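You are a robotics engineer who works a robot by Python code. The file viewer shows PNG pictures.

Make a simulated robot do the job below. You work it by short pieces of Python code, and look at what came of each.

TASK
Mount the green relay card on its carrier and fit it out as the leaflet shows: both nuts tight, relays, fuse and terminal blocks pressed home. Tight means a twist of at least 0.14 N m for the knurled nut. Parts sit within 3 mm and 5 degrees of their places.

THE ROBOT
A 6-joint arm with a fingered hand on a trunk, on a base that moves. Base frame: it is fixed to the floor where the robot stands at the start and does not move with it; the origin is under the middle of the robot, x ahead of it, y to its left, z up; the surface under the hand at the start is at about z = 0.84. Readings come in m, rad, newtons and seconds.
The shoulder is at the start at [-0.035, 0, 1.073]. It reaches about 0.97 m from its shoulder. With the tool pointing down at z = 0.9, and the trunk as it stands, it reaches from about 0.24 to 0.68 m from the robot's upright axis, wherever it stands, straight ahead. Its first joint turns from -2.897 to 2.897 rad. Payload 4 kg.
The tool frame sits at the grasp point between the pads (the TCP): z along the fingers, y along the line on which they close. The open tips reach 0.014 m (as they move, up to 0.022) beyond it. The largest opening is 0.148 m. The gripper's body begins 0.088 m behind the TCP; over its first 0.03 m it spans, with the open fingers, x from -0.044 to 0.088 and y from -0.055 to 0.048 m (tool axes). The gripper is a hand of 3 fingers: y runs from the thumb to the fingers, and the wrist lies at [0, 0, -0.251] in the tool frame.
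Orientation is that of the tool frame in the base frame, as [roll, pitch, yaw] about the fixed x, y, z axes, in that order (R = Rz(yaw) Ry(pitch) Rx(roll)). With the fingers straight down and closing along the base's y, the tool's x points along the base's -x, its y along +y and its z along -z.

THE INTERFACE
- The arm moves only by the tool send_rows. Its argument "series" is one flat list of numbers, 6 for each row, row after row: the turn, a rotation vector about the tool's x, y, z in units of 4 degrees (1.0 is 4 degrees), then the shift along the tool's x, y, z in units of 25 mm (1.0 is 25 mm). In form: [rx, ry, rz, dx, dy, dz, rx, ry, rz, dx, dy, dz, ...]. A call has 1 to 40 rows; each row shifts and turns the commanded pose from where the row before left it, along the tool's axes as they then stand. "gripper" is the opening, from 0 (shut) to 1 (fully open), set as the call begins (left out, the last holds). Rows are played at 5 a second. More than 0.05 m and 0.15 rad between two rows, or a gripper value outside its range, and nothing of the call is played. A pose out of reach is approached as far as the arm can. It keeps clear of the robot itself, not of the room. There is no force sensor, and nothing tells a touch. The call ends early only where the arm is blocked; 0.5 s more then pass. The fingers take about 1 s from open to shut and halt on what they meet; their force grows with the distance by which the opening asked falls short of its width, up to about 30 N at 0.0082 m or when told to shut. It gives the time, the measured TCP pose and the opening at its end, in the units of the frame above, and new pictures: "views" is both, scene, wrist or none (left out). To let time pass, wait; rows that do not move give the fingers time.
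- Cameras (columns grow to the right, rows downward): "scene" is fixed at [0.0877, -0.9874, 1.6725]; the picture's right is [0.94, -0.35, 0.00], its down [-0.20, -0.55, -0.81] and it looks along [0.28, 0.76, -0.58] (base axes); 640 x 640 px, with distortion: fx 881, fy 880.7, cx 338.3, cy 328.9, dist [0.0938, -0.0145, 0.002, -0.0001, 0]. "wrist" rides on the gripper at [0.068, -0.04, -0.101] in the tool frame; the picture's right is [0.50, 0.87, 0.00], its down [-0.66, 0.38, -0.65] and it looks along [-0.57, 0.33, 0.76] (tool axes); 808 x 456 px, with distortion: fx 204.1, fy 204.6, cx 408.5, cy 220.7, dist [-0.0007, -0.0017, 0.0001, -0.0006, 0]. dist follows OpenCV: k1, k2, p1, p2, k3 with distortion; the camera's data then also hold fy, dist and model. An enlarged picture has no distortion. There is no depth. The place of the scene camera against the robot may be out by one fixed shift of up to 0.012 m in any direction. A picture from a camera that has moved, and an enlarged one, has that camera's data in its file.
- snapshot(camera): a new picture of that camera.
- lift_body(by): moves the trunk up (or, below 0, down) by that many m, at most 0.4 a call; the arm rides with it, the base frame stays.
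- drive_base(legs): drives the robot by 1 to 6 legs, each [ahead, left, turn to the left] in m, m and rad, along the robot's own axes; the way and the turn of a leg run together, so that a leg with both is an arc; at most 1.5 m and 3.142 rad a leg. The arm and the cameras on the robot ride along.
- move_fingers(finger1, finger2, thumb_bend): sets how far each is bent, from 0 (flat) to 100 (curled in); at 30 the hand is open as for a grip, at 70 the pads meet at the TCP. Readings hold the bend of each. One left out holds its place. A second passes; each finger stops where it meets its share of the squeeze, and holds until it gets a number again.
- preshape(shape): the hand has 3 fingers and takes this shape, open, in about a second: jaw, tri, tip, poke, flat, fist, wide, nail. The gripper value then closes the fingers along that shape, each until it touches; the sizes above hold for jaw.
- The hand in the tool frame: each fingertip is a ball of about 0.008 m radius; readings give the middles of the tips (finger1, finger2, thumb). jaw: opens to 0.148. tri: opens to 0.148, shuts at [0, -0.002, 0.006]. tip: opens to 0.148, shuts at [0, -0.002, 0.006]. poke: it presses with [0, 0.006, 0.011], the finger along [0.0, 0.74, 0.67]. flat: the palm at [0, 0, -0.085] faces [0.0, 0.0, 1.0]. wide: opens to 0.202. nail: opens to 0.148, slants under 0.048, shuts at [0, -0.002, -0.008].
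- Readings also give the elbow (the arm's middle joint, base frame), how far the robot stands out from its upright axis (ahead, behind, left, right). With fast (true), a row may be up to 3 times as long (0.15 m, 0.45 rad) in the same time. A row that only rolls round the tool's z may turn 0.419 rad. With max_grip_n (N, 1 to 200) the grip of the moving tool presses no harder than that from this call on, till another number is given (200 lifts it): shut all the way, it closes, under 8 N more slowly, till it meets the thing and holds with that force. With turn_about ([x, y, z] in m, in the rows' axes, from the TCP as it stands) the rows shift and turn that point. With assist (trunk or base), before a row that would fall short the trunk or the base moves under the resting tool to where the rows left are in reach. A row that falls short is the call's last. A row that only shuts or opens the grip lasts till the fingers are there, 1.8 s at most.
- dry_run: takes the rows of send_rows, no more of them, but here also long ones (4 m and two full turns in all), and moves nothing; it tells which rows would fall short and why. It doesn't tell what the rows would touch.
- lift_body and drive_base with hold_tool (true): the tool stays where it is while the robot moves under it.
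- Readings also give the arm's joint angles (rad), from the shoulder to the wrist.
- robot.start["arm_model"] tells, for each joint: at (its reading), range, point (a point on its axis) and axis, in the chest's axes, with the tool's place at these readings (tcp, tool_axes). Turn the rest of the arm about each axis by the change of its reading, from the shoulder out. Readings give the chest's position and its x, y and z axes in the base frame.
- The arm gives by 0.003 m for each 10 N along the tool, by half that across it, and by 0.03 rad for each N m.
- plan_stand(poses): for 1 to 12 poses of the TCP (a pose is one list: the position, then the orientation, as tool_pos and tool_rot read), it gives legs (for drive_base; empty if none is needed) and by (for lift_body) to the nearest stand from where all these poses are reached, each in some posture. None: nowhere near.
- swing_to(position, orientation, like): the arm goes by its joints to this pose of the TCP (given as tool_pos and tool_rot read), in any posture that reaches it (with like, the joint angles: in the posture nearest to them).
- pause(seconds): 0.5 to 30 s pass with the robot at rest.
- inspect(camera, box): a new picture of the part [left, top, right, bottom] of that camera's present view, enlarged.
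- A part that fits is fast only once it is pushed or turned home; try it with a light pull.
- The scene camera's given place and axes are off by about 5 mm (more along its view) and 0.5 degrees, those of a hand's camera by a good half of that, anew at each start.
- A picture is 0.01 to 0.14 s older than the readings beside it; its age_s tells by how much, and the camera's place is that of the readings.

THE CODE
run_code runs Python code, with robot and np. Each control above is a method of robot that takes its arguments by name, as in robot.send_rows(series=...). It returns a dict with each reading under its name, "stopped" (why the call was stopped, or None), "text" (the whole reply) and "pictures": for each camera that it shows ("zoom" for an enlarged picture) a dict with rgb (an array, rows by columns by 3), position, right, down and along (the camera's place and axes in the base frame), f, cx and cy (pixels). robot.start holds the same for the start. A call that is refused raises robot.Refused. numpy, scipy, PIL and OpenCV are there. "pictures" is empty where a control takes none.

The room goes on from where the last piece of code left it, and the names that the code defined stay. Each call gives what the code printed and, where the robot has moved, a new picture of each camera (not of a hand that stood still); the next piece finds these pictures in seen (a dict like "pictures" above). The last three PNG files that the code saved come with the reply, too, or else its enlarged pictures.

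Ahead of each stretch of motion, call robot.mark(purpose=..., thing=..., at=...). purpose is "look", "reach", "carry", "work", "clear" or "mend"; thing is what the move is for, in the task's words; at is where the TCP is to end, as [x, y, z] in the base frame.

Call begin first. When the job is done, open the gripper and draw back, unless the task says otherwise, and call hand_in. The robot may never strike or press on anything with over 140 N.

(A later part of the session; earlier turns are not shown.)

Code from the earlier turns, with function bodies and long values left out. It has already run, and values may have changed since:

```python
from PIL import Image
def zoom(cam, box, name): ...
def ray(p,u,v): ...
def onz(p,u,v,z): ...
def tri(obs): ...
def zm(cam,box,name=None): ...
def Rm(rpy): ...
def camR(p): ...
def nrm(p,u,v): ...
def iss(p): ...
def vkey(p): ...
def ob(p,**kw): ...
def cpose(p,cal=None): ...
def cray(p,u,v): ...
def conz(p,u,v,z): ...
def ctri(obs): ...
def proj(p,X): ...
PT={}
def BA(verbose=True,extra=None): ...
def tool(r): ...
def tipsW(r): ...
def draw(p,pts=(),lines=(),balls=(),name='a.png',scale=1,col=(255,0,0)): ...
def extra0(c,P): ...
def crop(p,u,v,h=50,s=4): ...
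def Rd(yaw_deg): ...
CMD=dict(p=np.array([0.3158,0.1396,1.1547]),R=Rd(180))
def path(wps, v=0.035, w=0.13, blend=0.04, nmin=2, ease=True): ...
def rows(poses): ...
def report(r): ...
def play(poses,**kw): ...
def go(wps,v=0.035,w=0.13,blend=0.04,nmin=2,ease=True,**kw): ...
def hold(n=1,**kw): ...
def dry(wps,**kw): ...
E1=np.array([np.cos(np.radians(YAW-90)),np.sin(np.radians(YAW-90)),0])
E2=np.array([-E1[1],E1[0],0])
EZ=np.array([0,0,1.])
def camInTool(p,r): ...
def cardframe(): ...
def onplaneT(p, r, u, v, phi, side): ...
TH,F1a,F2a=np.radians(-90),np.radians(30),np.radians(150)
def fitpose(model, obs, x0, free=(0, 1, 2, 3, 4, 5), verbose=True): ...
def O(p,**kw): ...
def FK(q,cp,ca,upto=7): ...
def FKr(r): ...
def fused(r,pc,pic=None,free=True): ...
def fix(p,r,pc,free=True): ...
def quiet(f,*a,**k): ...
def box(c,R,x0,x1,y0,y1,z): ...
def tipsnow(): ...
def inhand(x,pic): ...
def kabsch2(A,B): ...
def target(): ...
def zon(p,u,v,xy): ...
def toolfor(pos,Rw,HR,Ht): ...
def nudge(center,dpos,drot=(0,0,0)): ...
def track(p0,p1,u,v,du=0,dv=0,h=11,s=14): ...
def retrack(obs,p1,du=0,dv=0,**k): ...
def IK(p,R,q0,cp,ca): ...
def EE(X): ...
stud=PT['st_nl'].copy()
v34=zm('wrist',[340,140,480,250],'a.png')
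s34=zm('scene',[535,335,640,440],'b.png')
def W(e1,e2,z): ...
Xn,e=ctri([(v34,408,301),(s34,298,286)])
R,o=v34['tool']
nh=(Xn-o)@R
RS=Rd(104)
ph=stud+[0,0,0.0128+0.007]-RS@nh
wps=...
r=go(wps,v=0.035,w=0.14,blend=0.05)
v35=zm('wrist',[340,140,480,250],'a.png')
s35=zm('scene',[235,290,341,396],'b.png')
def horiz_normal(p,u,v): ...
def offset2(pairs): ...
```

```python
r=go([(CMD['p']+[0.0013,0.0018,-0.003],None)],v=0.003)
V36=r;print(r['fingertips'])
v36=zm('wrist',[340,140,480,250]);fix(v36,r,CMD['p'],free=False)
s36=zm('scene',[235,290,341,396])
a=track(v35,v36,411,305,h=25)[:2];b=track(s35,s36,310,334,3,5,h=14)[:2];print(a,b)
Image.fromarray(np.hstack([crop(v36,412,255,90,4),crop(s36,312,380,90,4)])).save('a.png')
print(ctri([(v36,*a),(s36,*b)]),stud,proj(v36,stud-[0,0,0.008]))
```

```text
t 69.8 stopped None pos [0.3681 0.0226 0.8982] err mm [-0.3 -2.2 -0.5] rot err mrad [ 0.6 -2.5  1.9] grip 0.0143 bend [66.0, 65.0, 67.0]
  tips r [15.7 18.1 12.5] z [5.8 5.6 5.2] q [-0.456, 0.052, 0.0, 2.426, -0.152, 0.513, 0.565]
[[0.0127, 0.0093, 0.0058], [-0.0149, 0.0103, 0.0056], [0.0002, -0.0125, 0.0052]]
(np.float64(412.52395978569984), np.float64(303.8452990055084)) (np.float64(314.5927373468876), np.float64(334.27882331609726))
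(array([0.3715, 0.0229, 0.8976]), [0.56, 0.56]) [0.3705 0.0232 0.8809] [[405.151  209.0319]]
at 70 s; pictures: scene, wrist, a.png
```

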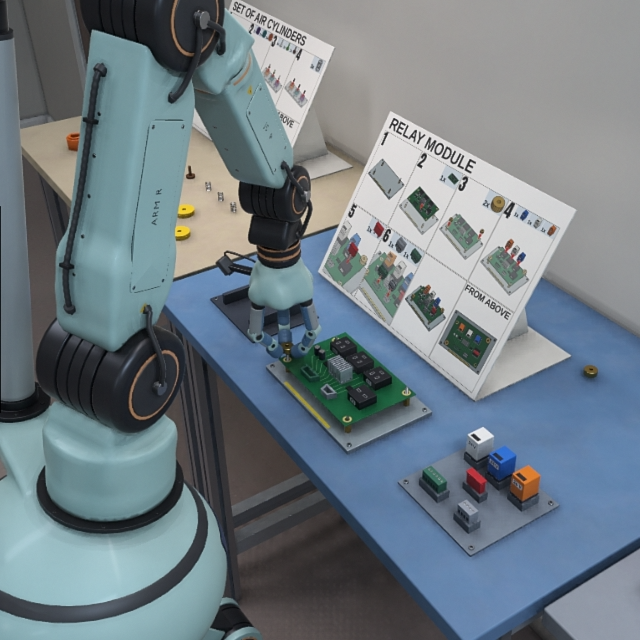

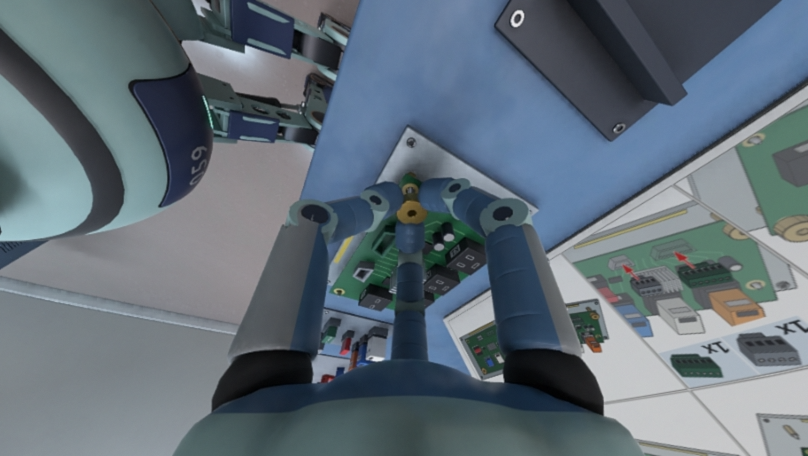

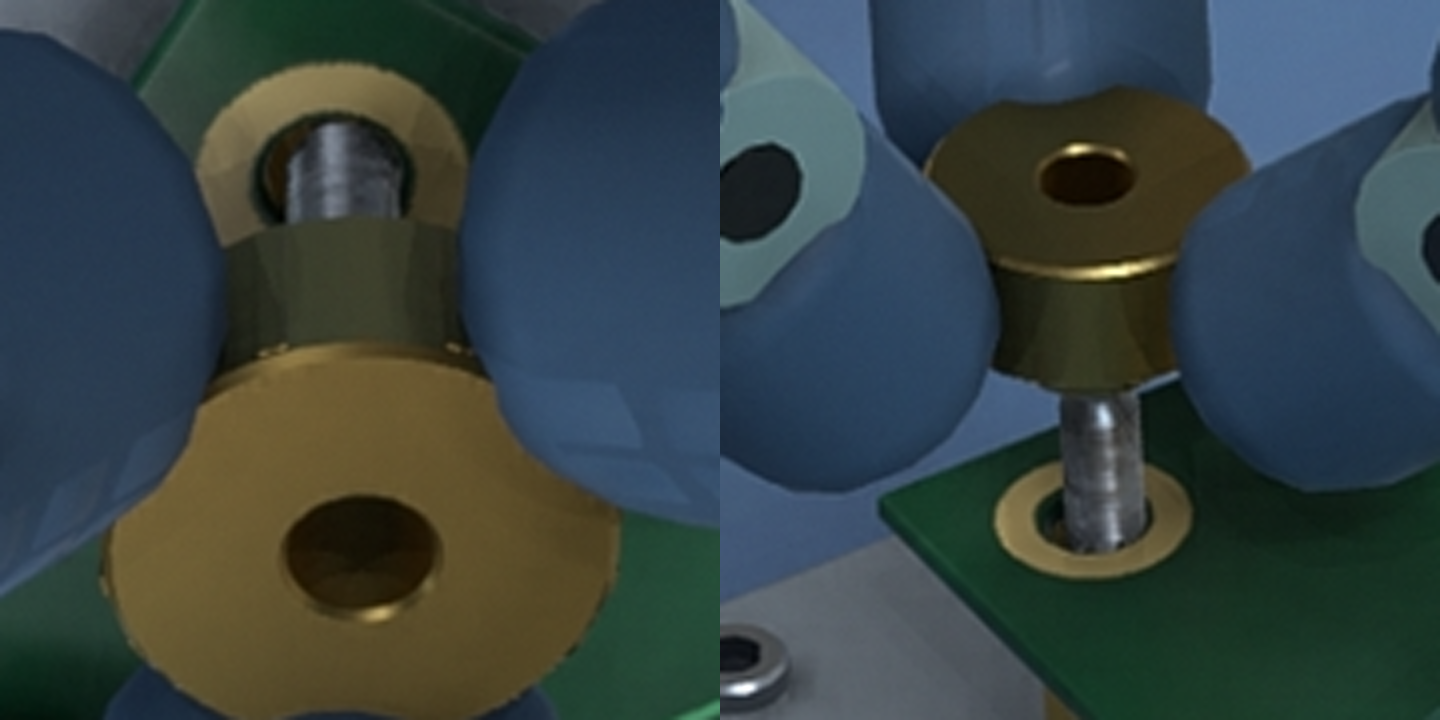

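```python
o2=offset2([(v36,a,(408.3,212),stud),(s36,b,(317.8,412),stud)]);print(o2*1000)
r=go([(CMD['p']+np.r_[-o2*0.7,-0.002],None),(CMD['p']+np.r_[-o2*0.7,-0.0065],None)],v=0.0025,blend=0)
V37=r;print(r['fingertips'])
v37=zm('wrist',[340,140,480,250]);fix(v37,r,CMD['p'],free=False)
s37=zm('scene',[235,290,341,396])
a=track(v36,v37,*a,h=25)[:2];b=track(s36,s37,*b,0,14,h=14)[:2];print(a,b)
Image.fromarray(np.hstack([crop(v37,412,255,90,4),crop(s37,312,380,90,4)])).save('a.png')
print(ctri([(v37,*a),(s37,*b)]),stud,zon(s37,*b,stud))
```

```text
[0.3307 0.0644]
t 70.9 stopped None pos [0.3679 0.0234 0.8918] err mm [-0.3 -1.3 -0.4] rot err mrad [ 0.6 -2.5  1.9] grip 0.0143 bend [66.0, 65.0, 67.0]
  tips r [15.7 16.4 12.5] z [5.8 6.4 5.2] q [-0.454, 0.07, 0.0, 2.429, -0.157, 0.492, 0.571]
[[0.0127, 0.0093, 0.0058], [-0.0138, 0.0089, 0.0064], [0.0002, -0.0125, 0.0052]]
(np.float64(411.85675820708275), np.float64(304.3314982056618)) (np.float64(315.7104805037379), np.float64(353.32558403909206))
(array([0.3716, 0.0237, 0.8911]), [0.42, 0.42]) [0.3705 0.0232 0.8809] 0.8913635931040015
at 71 s; pictures: scene, wrist, a.png
```

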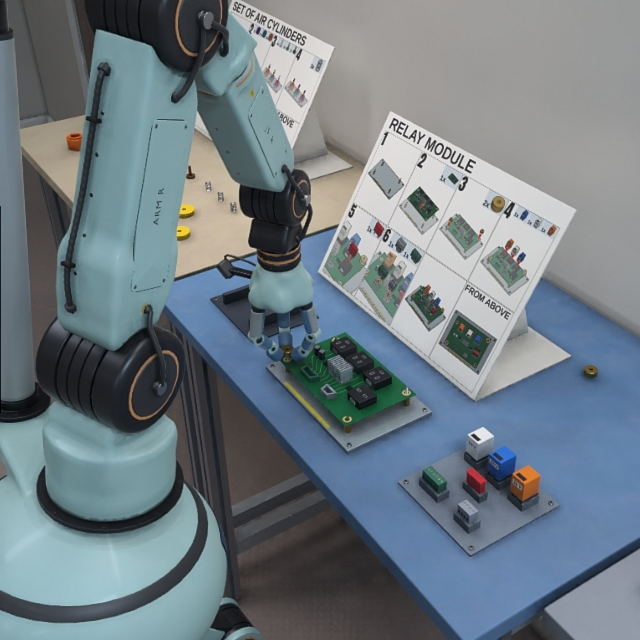

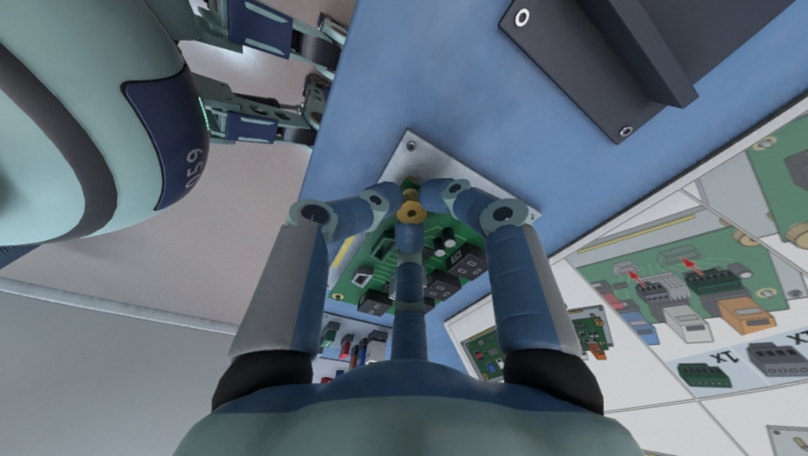

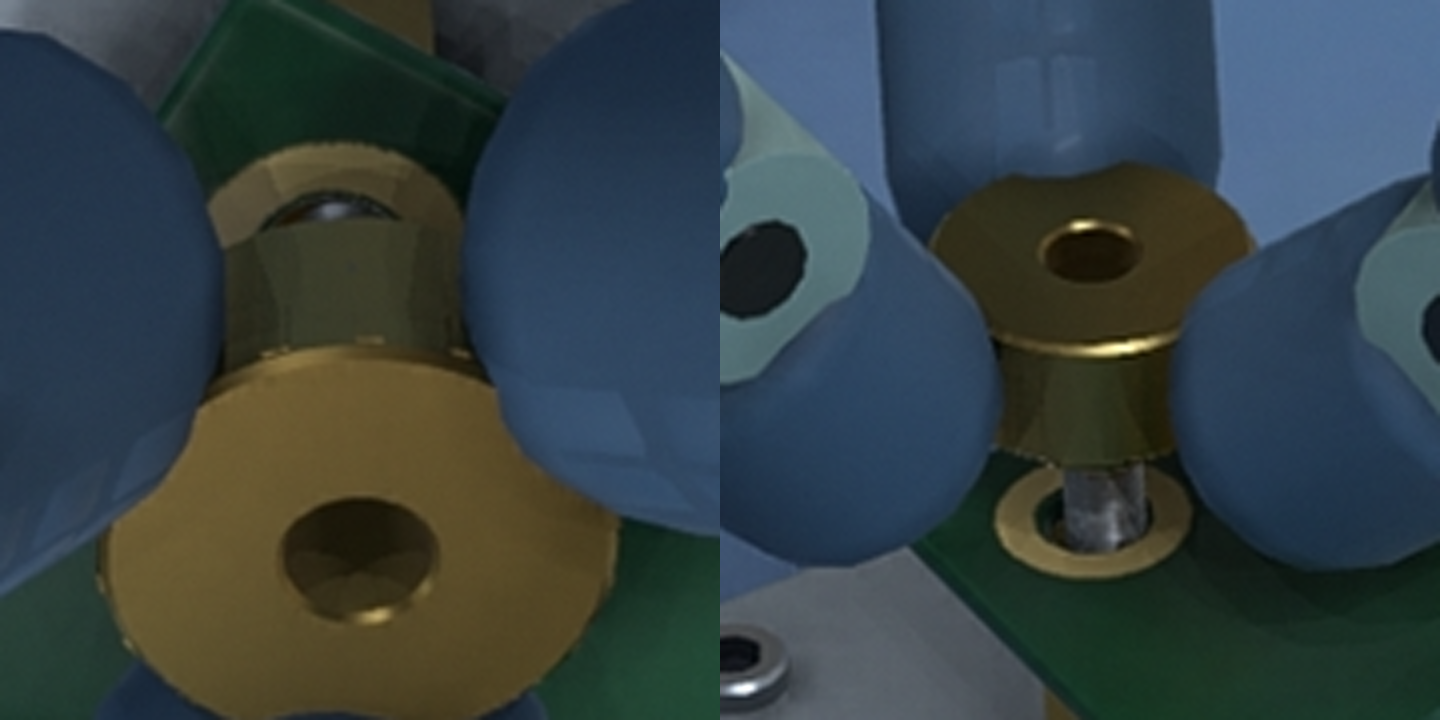

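```python
robot.mark(purpose='work',thing='knurled nut',at=[float(a) for a in CMD['p']-[0,0,0.008]])
def looknut(r,tag='',ref=None,box=[235,290,341,396],c=(312,380)):
    v=zm('wrist',[340,140,480,250]);fix(v,r,CMD['p'],free=False);s=zm('scene',box)
    Image.fromarray(np.hstack([crop(v,404,270,110,3),crop(s,*c,110,3)])).save('a%s.png'%tag);return v,s
r=go([(CMD['p']+[0,0,-0.003],None)],v=0.002)
V38=r;print(r['fingertips'])
v38,s38=looknut(r)
a=track(v37,v38,*a,h=25)[:2];b=track(s37,s38,*b,0,5,h=14)[:2];print(a,b)
print(ctri([(v38,*a),(s38,*b)]),stud,zon(s38,*b,stud))
```

```text
t 72.0 stopped None pos [0.3676 0.0237 0.8882] err mm [-0.6 -1.  -1. ] rot err mrad [ 0.6 -2.5  1.9] grip 0.014 bend [66.0, 65.0, 67.0]
  tips r [15.7 16.4 11.6] z [5.8 6.4 5.2] q [-0.452, 0.079, 0.0, 2.433, -0.161, 0.48, 0.574]
[[0.0127, 0.0093, 0.0058], [-0.0138, 0.0089, 0.0064], [0.0002, -0.0116, 0.0052]]
(np.float64(410.3982454240322), np.float64(303.51750525832176)) (np.float64(316.1911806985736), np.float64(367.3999834060669))
(array([0.3714, 0.0234, 0.8871]), [0.41, 0.41]) [0.3705 0.0232 0.8809] 0.8870714250369319
at 72 s; pictures: scene, wrist, a.png
```

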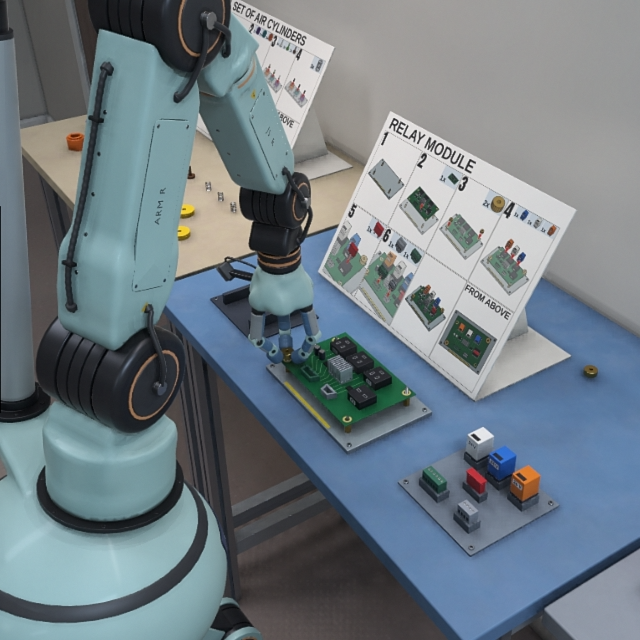

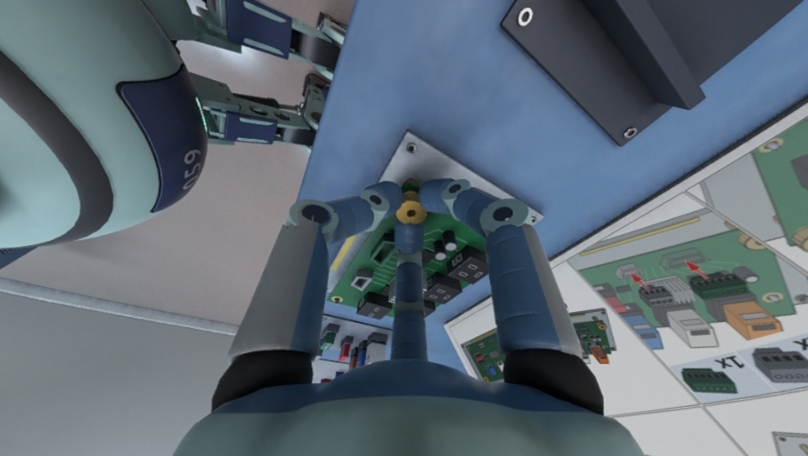

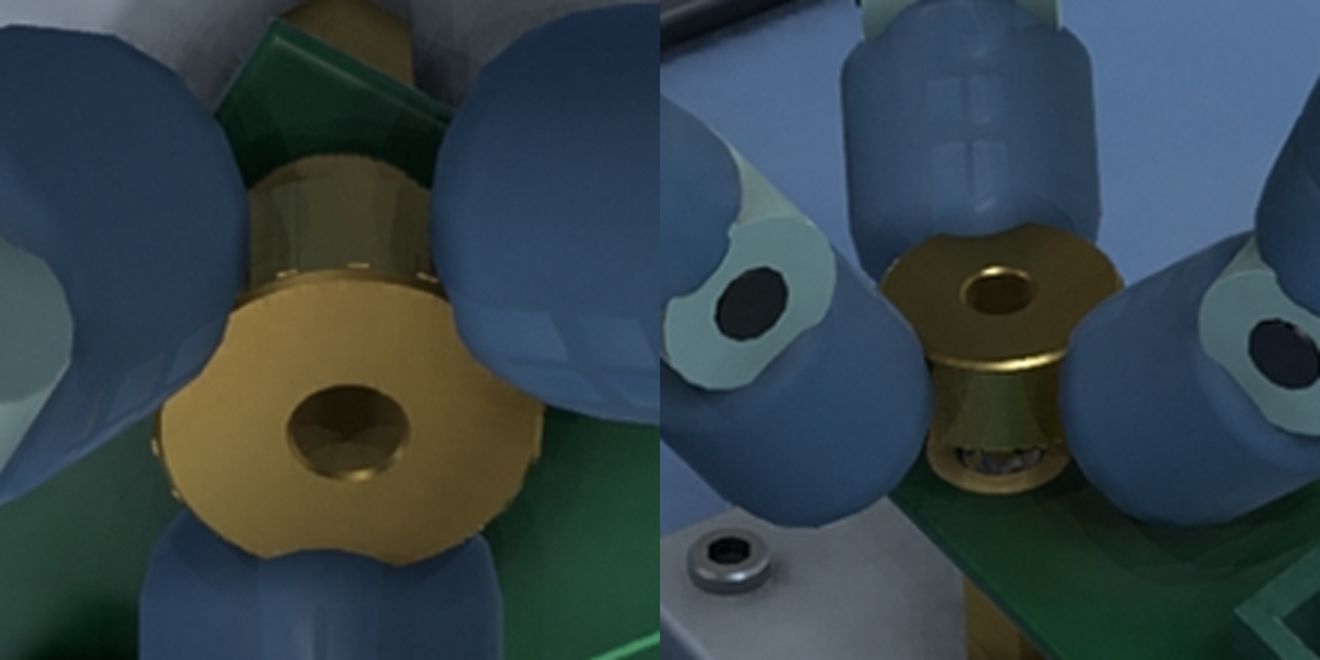

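```python
r=go([(CMD['p']+[0,0,-0.003],None)],v=0.002)
V39=r;print(r['fingertips'])
v39,s39=looknut(r)
a=track(v38,v39,*a,h=25)[:2];b=track(s38,s39,*b,0,5,h=14)[:2];print(a,b)
print(ctri([(v39,*a),(s39,*b)]),stud,zon(s39,*b,stud))
```

```text
t 73.3 stopped None pos [0.366  0.0236 0.8872] err mm [-2.2 -1.1  1. ] rot err mrad [ 0.9 -3.5  1.9] grip 0.0148 bend [66.0, 65.0, 67.0]
  tips r [15.6 16.5 12.2] z [4.8 5.5 4.1] q [-0.452, 0.082, 0.0, 2.433, -0.164, 0.476, 0.576]
[[0.0129, 0.0088, 0.0048], [-0.0139, 0.0089, 0.0055], [0.0005, -0.0122, 0.0041]]
(np.float64(409.5709907412529), np.float64(307.9515004456043)) (np.float64(316.2543260604143), np.float64(367.45949064940214))
(array([0.3709, 0.0229, 0.8872]), [0.03, 0.03]) [0.3705 0.0232 0.8809] 0.8870521594900718
at 73 s; pictures: scene, wrist, a.png
```

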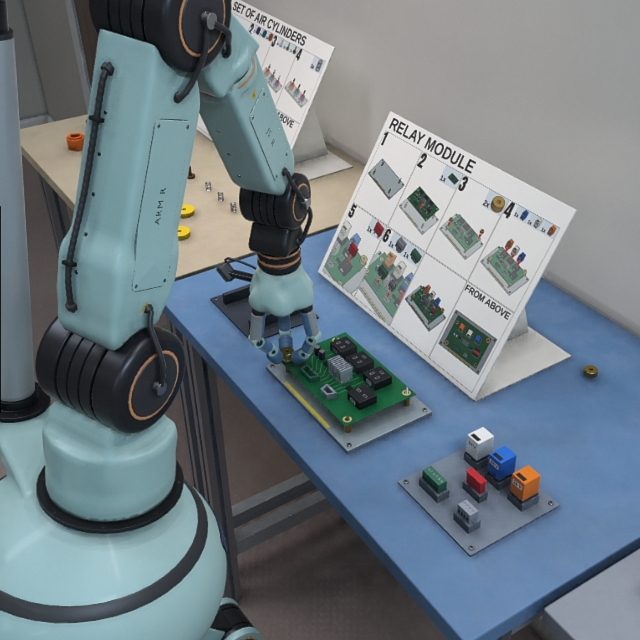

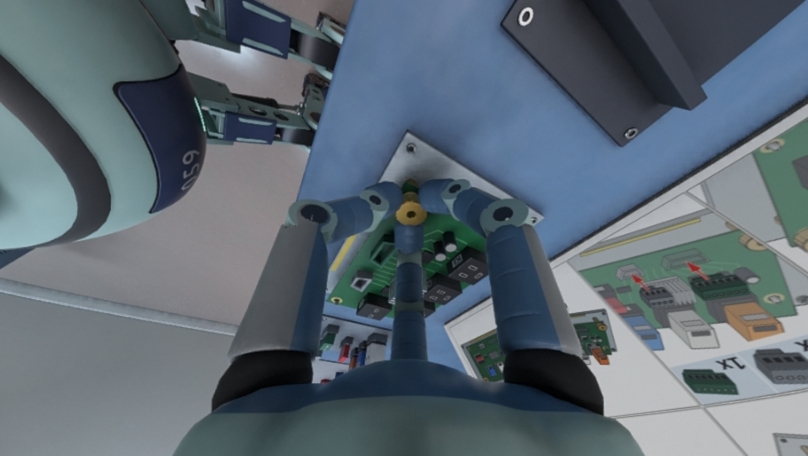

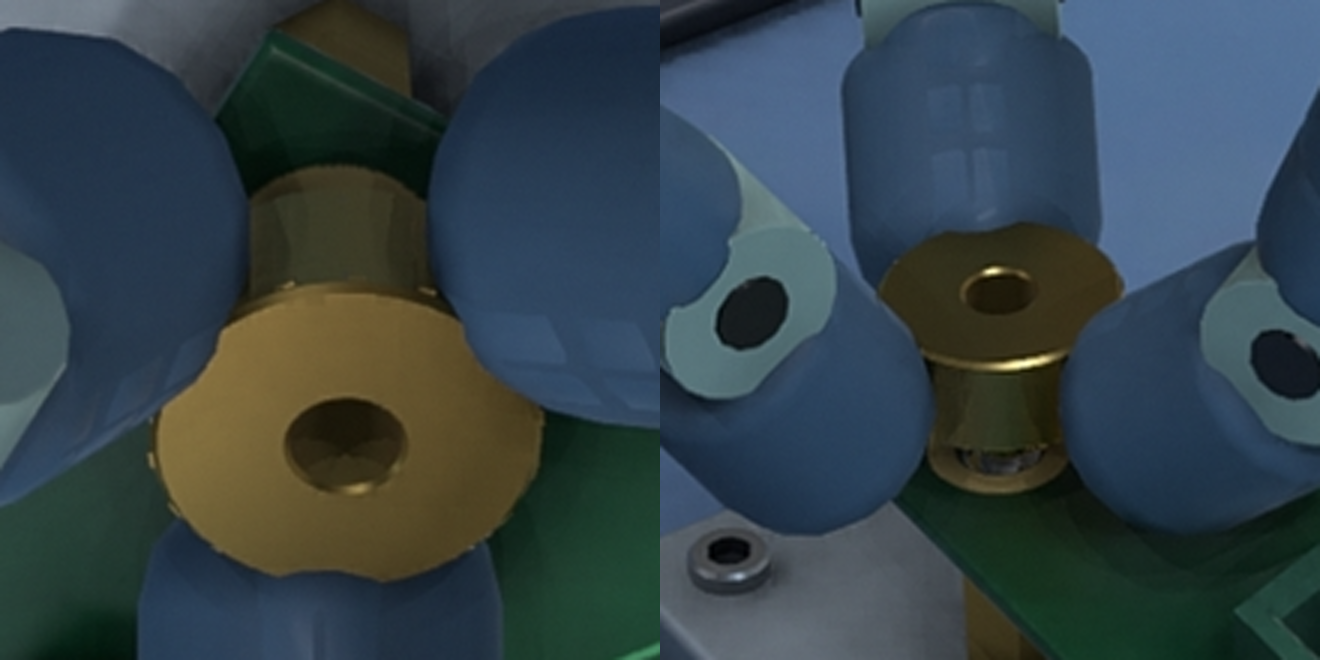

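```python
def roll(total,about=(0,0),step=0.3,ease=True,**kw):
    n=max(1,int(np.ceil(abs(total)/step+(0.9 if ease else 0))));w=np.ones(n)
    if ease and n>=3: w[0]=0.6;w[-1]=0.5
    a=total*w/w.sum();ser=[]
    for x in a: ser+=[0,0,float(x/np.radians(4)),0,0,0]
    ab=np.array([about[0],about[1],0.])
    if np.abs(ab).max()>0: kw['turn_about']=[float(t) for t in ab]
    r=robot.send_rows(series=ser,**kw)
    c=CMD['p']+CMD['R']@ab;CMD['R']=CMD['R']@Rm([0,0,total]);CMD['p']=c-CMD['R']@ab
    report(r)
    if r['stopped']: print(r['text'])
    return r
def lat(r):
    T=np.array(r['fingertips'])*1000
    return np.array([T[i,:2]@[-np.sin(p),np.cos(p)] for i,p in enumerate((F1a,F2a,TH))]).round(1)
R,o=v39['tool'];nh=(np.array([0.3707,0.0231,0.887])-o)@R;print(nh*1000,lat(V39))
r=roll(2.25,about=(-0.0005,0.0037),step=0.25)
V40=r;print(r['fingertips'],lat(r))
v40,s40=looknut(r)
```

```text
[-1.4888  4.1888  0.9049] [ 1.2 -0.8  0.5]
t 75.9 stopped None pos [0.3728 0.0267 0.8872] err mm [-1.1 -1.6  1. ] rot err mrad [-0.7  4.7  1.9] grip 0.0151 bend [66.0, 65.0, 67.0]
  tips r [15.9 17.  10.7] z [5.  5.6 5.7] q [-0.449, 0.098, 0.0, 2.41, -0.154, 0.489, 2.813]
[[0.0125, 0.0098, 0.005], [-0.0138, 0.0099, 0.0056], [-0.0003, -0.0107, 0.0057]] [ 2.2 -1.7 -0.3]
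at 76 s; pictures: scene, wrist, a.png
```

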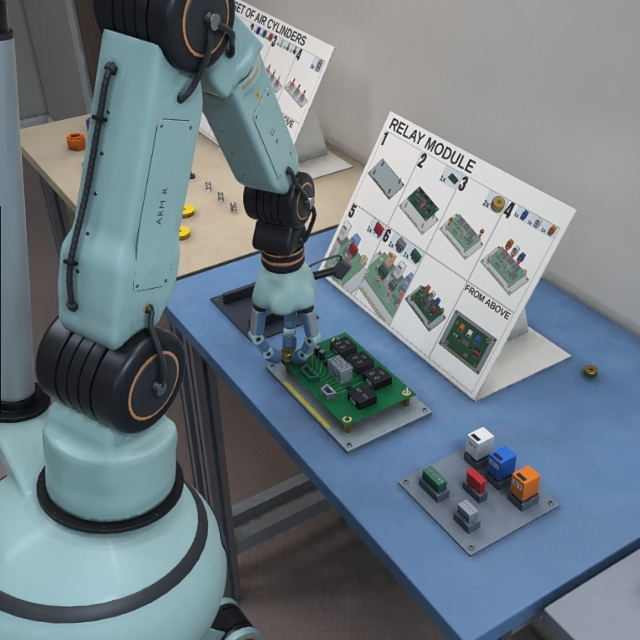

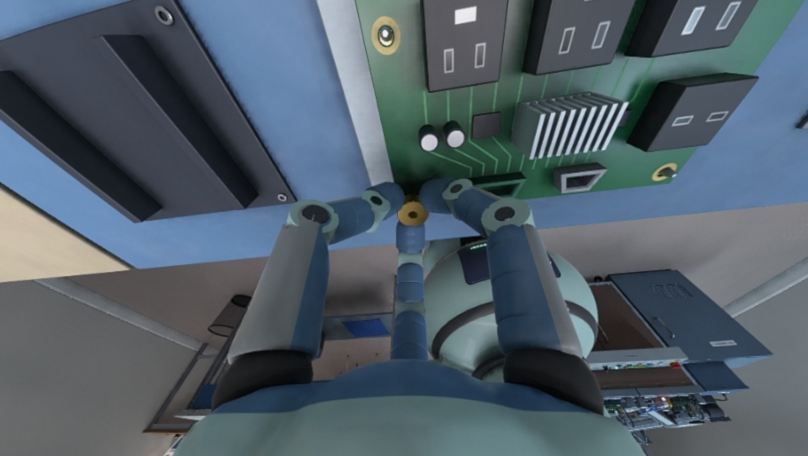

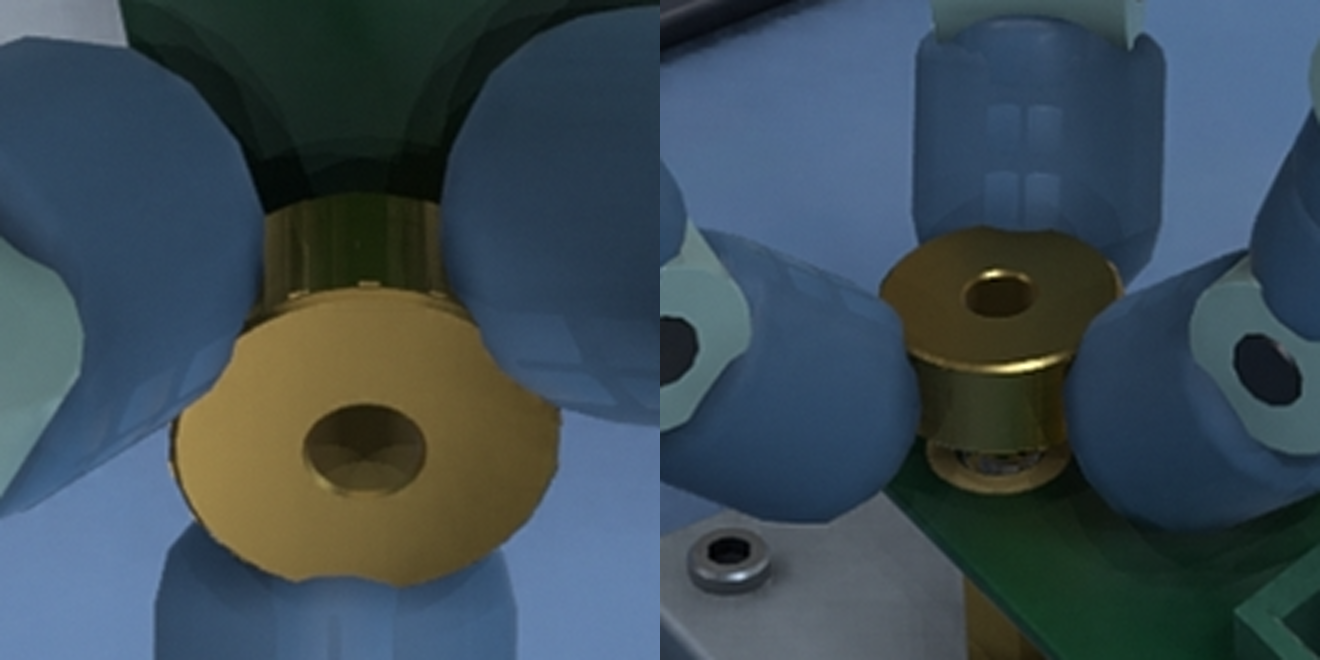

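```python
b=track(s39,s40,*b,0,1,h=14)[:2];print('nut top',zon(s40,*b,stud))
GW=0.202
def rollrows(total,step):
    n=int(np.ceil(abs(total)/step+0.7));w=np.ones(n);w[0]=0.75;w[-1]=0.55
    if n<3: w[:]=1
    return [[0,0,float(x/np.radians(4)),0,0,0] for x in total*w/w.sum()]
def rewind(total,to=None,opening=0.028,step=0.415):
    ser=[]
    if to is not None:
        ser+=rows([(CMD['p']+(np.array(to)-CMD['p'])*0.3,CMD['R']),(np.array(to),CMD['R'])])
    else: ser+=[0]*6
    ser+=sum(rollrows(-total,step),[])
    r=robot.send_rows(series=ser,gripper=opening/GW)
    if to is not None: CMD['p']=np.array(to,float)
    CMD['R']=CMD['R']@Rm([0,0,-total]);report(r)
    if r['stopped']: print(r['text'])
    return r
def stroke(total,force=12,step=0.4):
    ser=[0]*6+sum(rollrows(total,step),[])
    r=robot.send_rows(series=ser,gripper=0.0,max_grip_n=force)
    CMD['R']=CMD['R']@Rm([0,0,total]);report(r);print('  lat',lat(r))
    if r['stopped']: print(r['text'])
    return r
r=rewind(5.6,to=[0.3718,0.0245,0.8895])
v41,s41=looknut(r,'1');b=track(s40,s41,*b,0,0,h=14);print(b,'nut top',zon(s41,*b[:2],stud));b=b[:2]
r=stroke(5.6)
V42=r
v42,s42=looknut(r,'2');b=track(s41,s42,*b,0,2,h=14);print(b,'nut top',zon(s42,*b[:2],stud));b=b[:2]
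```

```text
nut top 0.886784354319183
t 79.7 stopped None pos [0.3709 0.0245 0.8884] err mm [-0.9  0.  -1.1] rot err mrad [-2.9  1.4  6. ] grip 0.0307 bend [62.0, 62.0, 62.0]
  tips r [21.5 22.6 21.8] z [5.9 5.  6. ] q [-0.447, 0.084, 0.0, 2.421, -0.155, 0.494, -2.793]
(np.float64(314.85763996839523), np.float64(368.4211369231343), np.float32(0.5296428)) nut top 0.886783714544342
t 84.6 stopped None pos [0.3714 0.0248 0.8881] err mm [-0.4  0.3 -1.4] rot err mrad [-1.  -0.7 -2.1] grip 0.0165 bend [66.0, 66.0, 65.0]
  tips r [15.6 16.3 14.7] z [5.5 4.3 5.4] q [-0.447, 0.084, 0.0, 2.423, -0.159, 0.487, 2.819]
  lat [ 0.5  0.8 -0.2]
(np.float64(315.79140727967024), np.float64(370.6148551180959), np.float32(0.50643224)) nut top 0.886097748927426
at 85 s; pictures: scene, wrist, a1.png, a2.png
```

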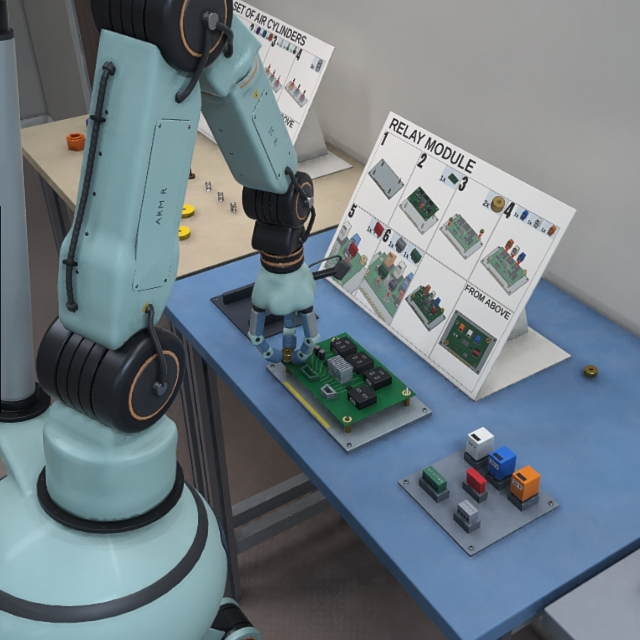

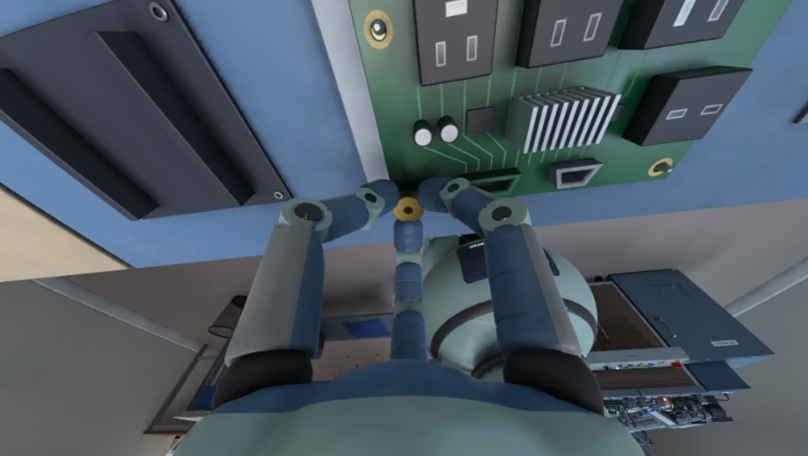

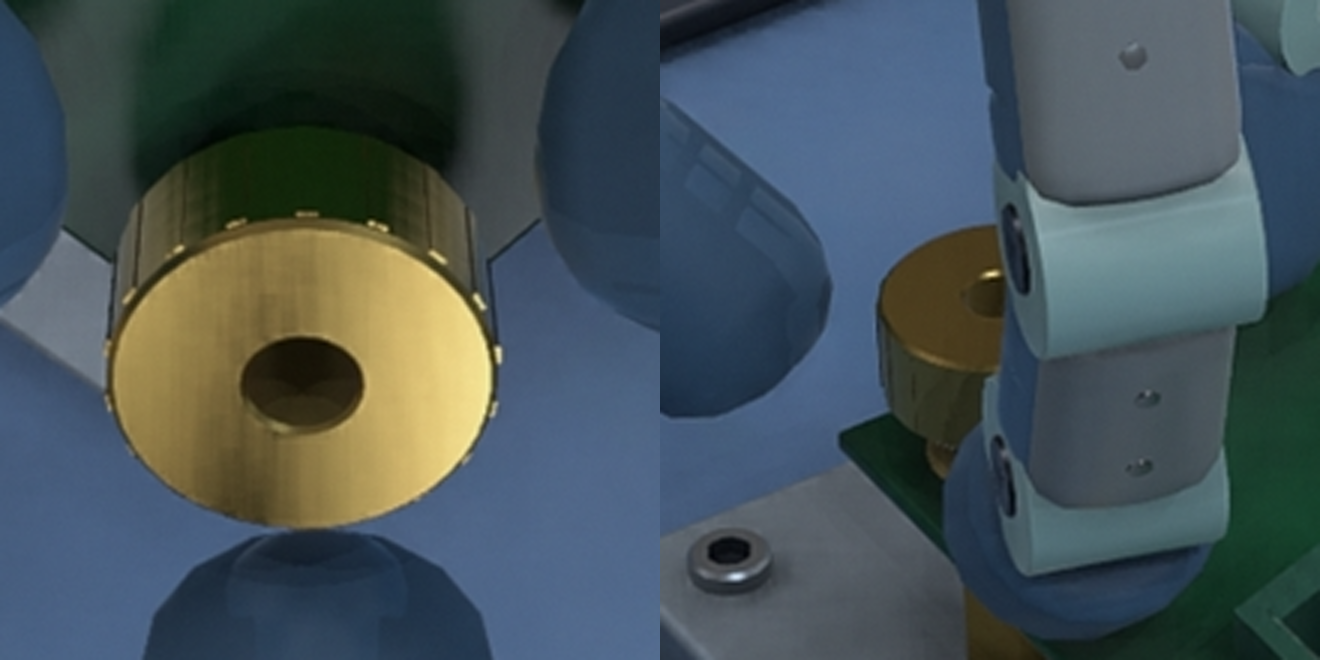

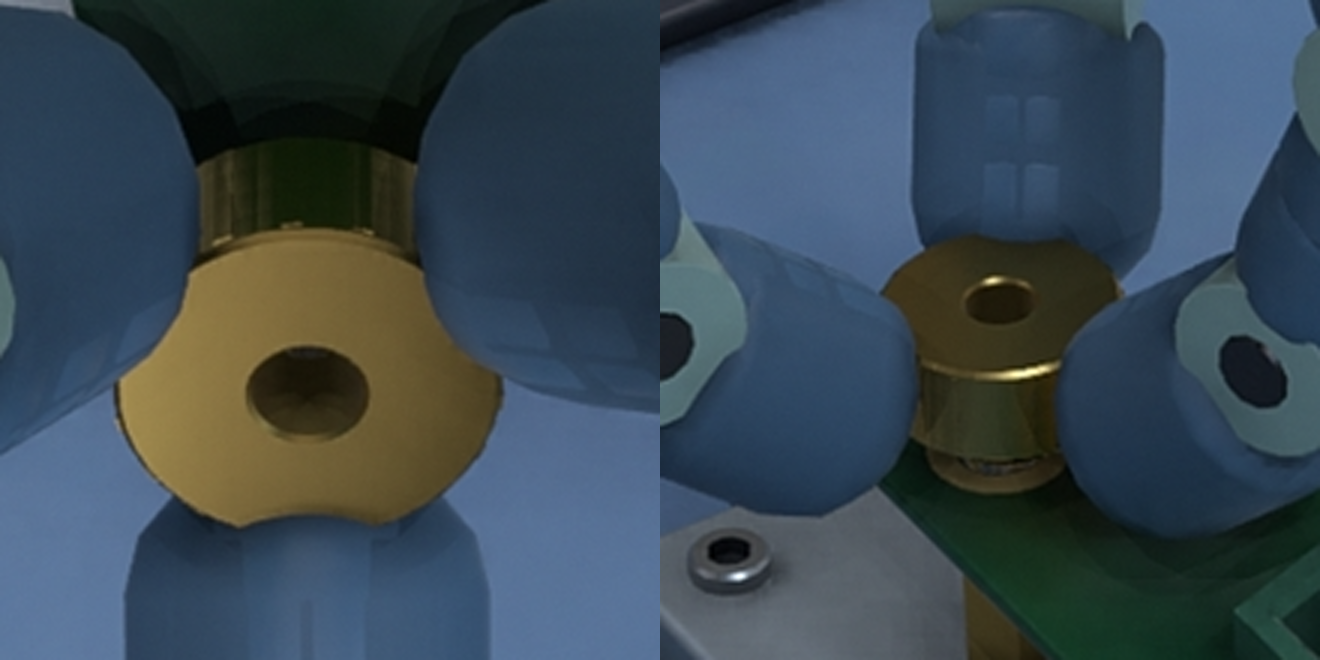

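```python
sprev=s42;b=track(s40,s42,*track(s39,s40,316.25,367.46,0,1,h=14)[:2],0,2,h=14)[:2];zprev=zon(s42,*b,stud);print(b,zprev)
for i in range(2):
    r=rewind(5.6,to=CMD['p']-[0,0,0.0007])
    r=stroke(5.6)
    v,s=looknut(r,str(i));t=track(sprev,s,*b,0,2,h=14);b=t[:2];z=zon(s,*b,stud);print('== nut top',z,'advance',(zprev-z)*1000,t[2])
    adv=zprev-z;zprev=z;sprev=s
    if adv<0.0005 or abs(lat(r).mean())>1.2: break
```

```text
(np.float64(316.42415064945817), np.float64(370.6038306570053)) 0.8860898685379001
t 89.1 stopped None pos [0.3695 0.0239 0.8872] err mm [-2.3 -0.6 -1.6] rot err mrad [-1.1 -2.3 -1. ] grip 0.0272 bend [62.0, 62.0, 62.0]
  tips r [22.2 21.9 21.3] z [6.4 6.2 6.1] q [-0.449, 0.086, 0.0, 2.424, -0.162, 0.485, -2.777]
t 93.4 stopped None pos [0.3694 0.0241 0.8876] err mm [-2.4 -0.4 -1.2] rot err mrad [-0.6  2.5 -5.1] grip 0.0166 bend [66.0, 66.0, 65.0]
  tips r [15.8 15.5 15.9] z [6.4 6.  5. ] q [-0.445, 0.089, 0.0, 2.423, -0.157, 0.485, 2.819]
  lat [ 0.5 -0.4  0.1]
== nut top 0.8853641285039793 advance 0.7257400339207853 0.9593525
t 97.9 stopped None pos [0.3706 0.0241 0.8879] err mm [-1.2 -0.4 -0.2] rot err mrad [-1.1 -2.3  1. ] grip 0.028 bend [62.0, 62.0, 62.0]
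  tips r [22.1 22.  20.9] z [6.3 6.6 6.1] q [-0.449, 0.086, 0.0, 2.423, -0.162, 0.483, -2.779]
t 102.2 stopped None pos [0.3695 0.0237 0.8867] err mm [-2.3 -0.8 -1.4] rot err mrad [ 1.   0.7 -6.1] grip 0.0153 bend [66.0, 66.0, 65.0]
  tips r [15.5 14.6 15. ] z [6.2 5.4 4.4] q [-0.445, 0.087, 0.0, 2.424, -0.155, 0.482, 2.82]
  lat [1.6 0.1 0.4]
== nut top 0.8846486228208191 advance 0.7155056831601447 0.9537382
at 102 s; pictures: scene, wrist, a0.png, a1.png
```

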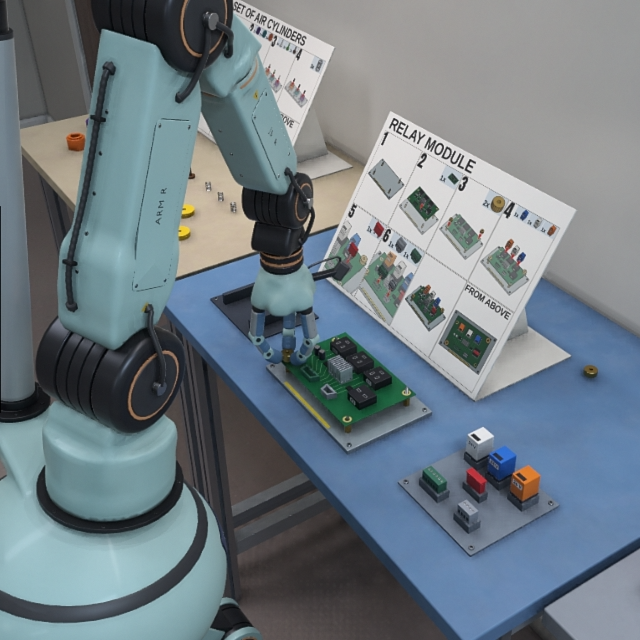

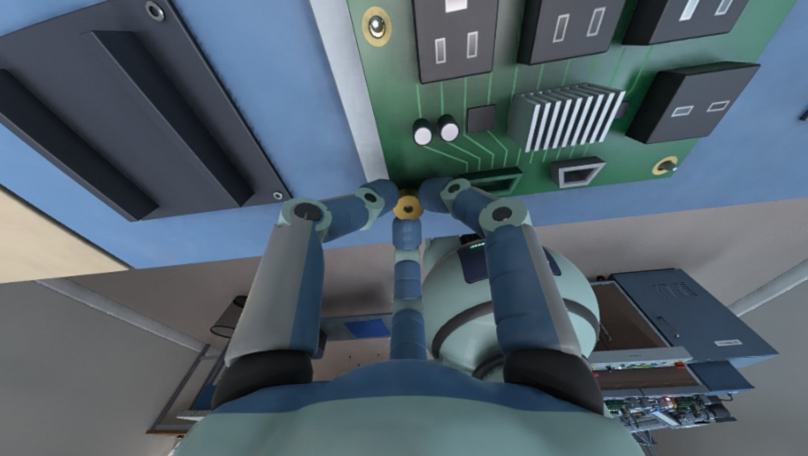

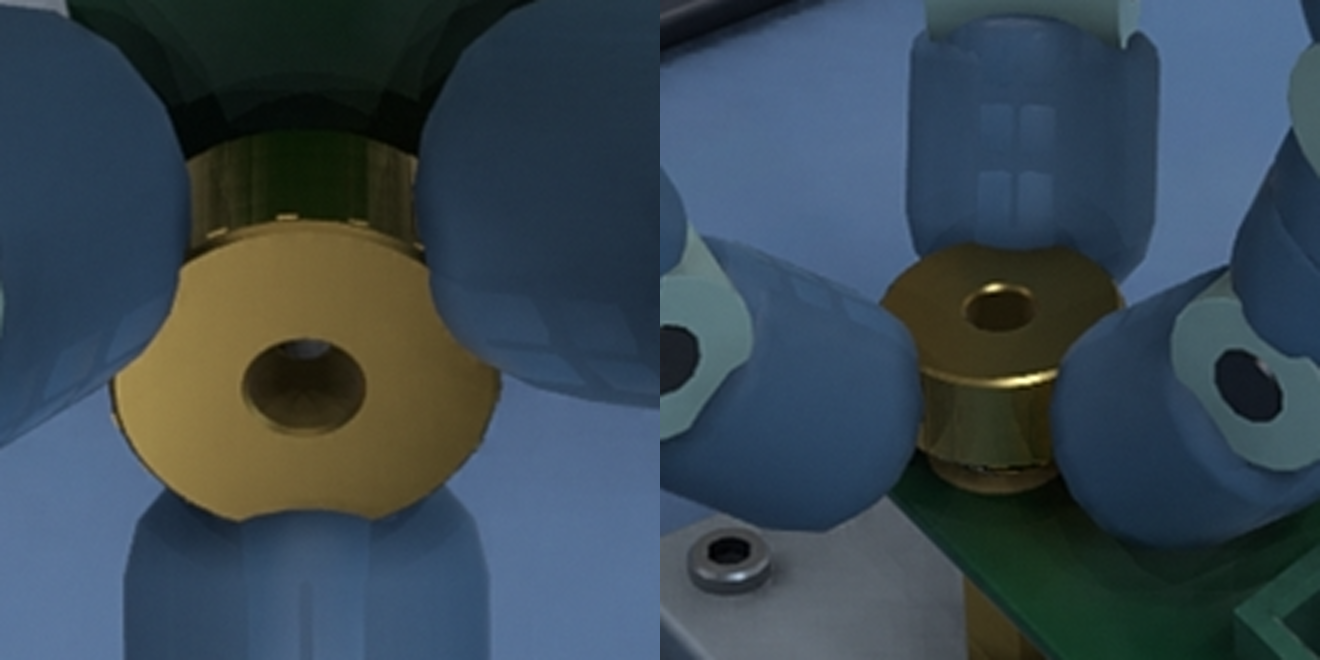

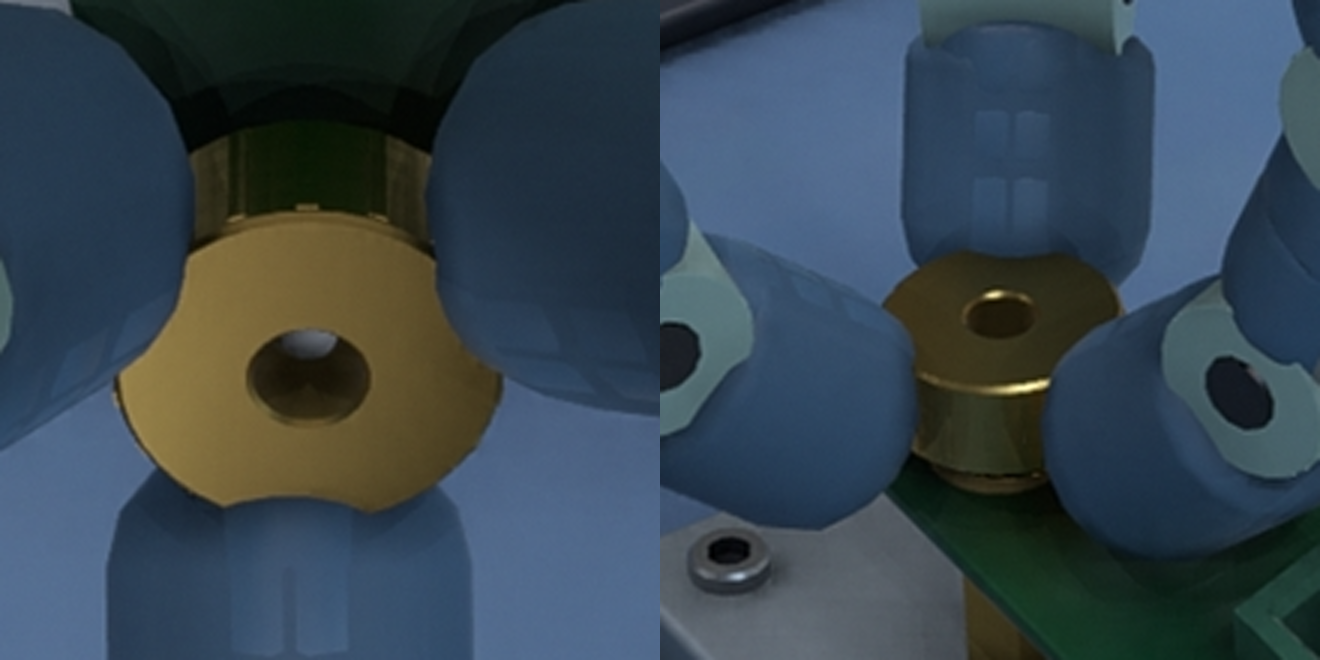

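```python
for i in range(3):
    r=rewind(5.6,to=CMD['p']+([0.0004,0,-0.0012] if i==0 else [0,0,-0.0007]))
    r=stroke(5.6)
    v,s=looknut(r,str(i));t=track(sprev,s,*b,0,2,h=14);b=t[:2];z=zon(s,*b,stud);print('== nut top',z,'advance',(zprev-z)*1000,t[2])
    adv=zprev-z;zprev=z;sprev=s
    if adv<0.00058 or abs(lat(r).mean())>1.2 or r['stopped']: break
```

```text
t 107.1 stopped None pos [0.3704 0.0235 0.8862] err mm [-1.8 -1.  -0.7] rot err mrad [ 3.4 -0.1  0. ] grip 0.0293 bend [63.0, 62.0, 62.0]
  tips r [22.2 22.7 22.1] z [5.8 6.3 6.3] q [-0.443, 0.087, 0.0, 2.424, -0.148, 0.48, -2.796]
t 111.2 stopped None pos [0.3705 0.0255 0.8842] err mm [-1.7  1.  -2.7] rot err mrad [ 5.  -0.1 -3.1] grip 0.0165 bend [66.0, 66.0, 66.0]
  tips r [15.8 16.5 13.8] z [5.4 5.1 4.9] q [-0.443, 0.091, 0.0, 2.426, -0.152, 0.471, 2.813]
  lat [ 0.2  1.4 -0. ]
== nut top 0.8839564681481387 advance 0.6921546726804673 0.97108775
t 115.7 stopped None pos [0.3705 0.0247 0.8851] err mm [-1.7  0.2 -1.1] rot err mrad [-1.6 -3.6  6. ] grip 0.029 bend [63.0, 63.0, 62.0]
  tips r [21.4 21.6 22. ] z [6.7 6.  5.2] q [-0.447, 0.094, 0.0, 2.423, -0.168, 0.475, -2.779]
t 119.8 stopped None pos [0.3708 0.0252 0.8856] err mm [-1.4  0.7 -0.6] rot err mrad [ 6.4 -1.9 -5.1] grip 0.0171 bend [67.0, 67.0, 66.0]
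  tips r [16.  15.3 11.9] z [4.6 4.9 3.7] q [-0.445, 0.091, 0.0, 2.423, -0.152, 0.475, 2.815]
  lat [-4.5  2.5  0.2]
== nut top 0.8836795905647535 advance 0.2768775833851267 0.99133
at 120 s; pictures: scene, wrist, a0.png, a1.png
```

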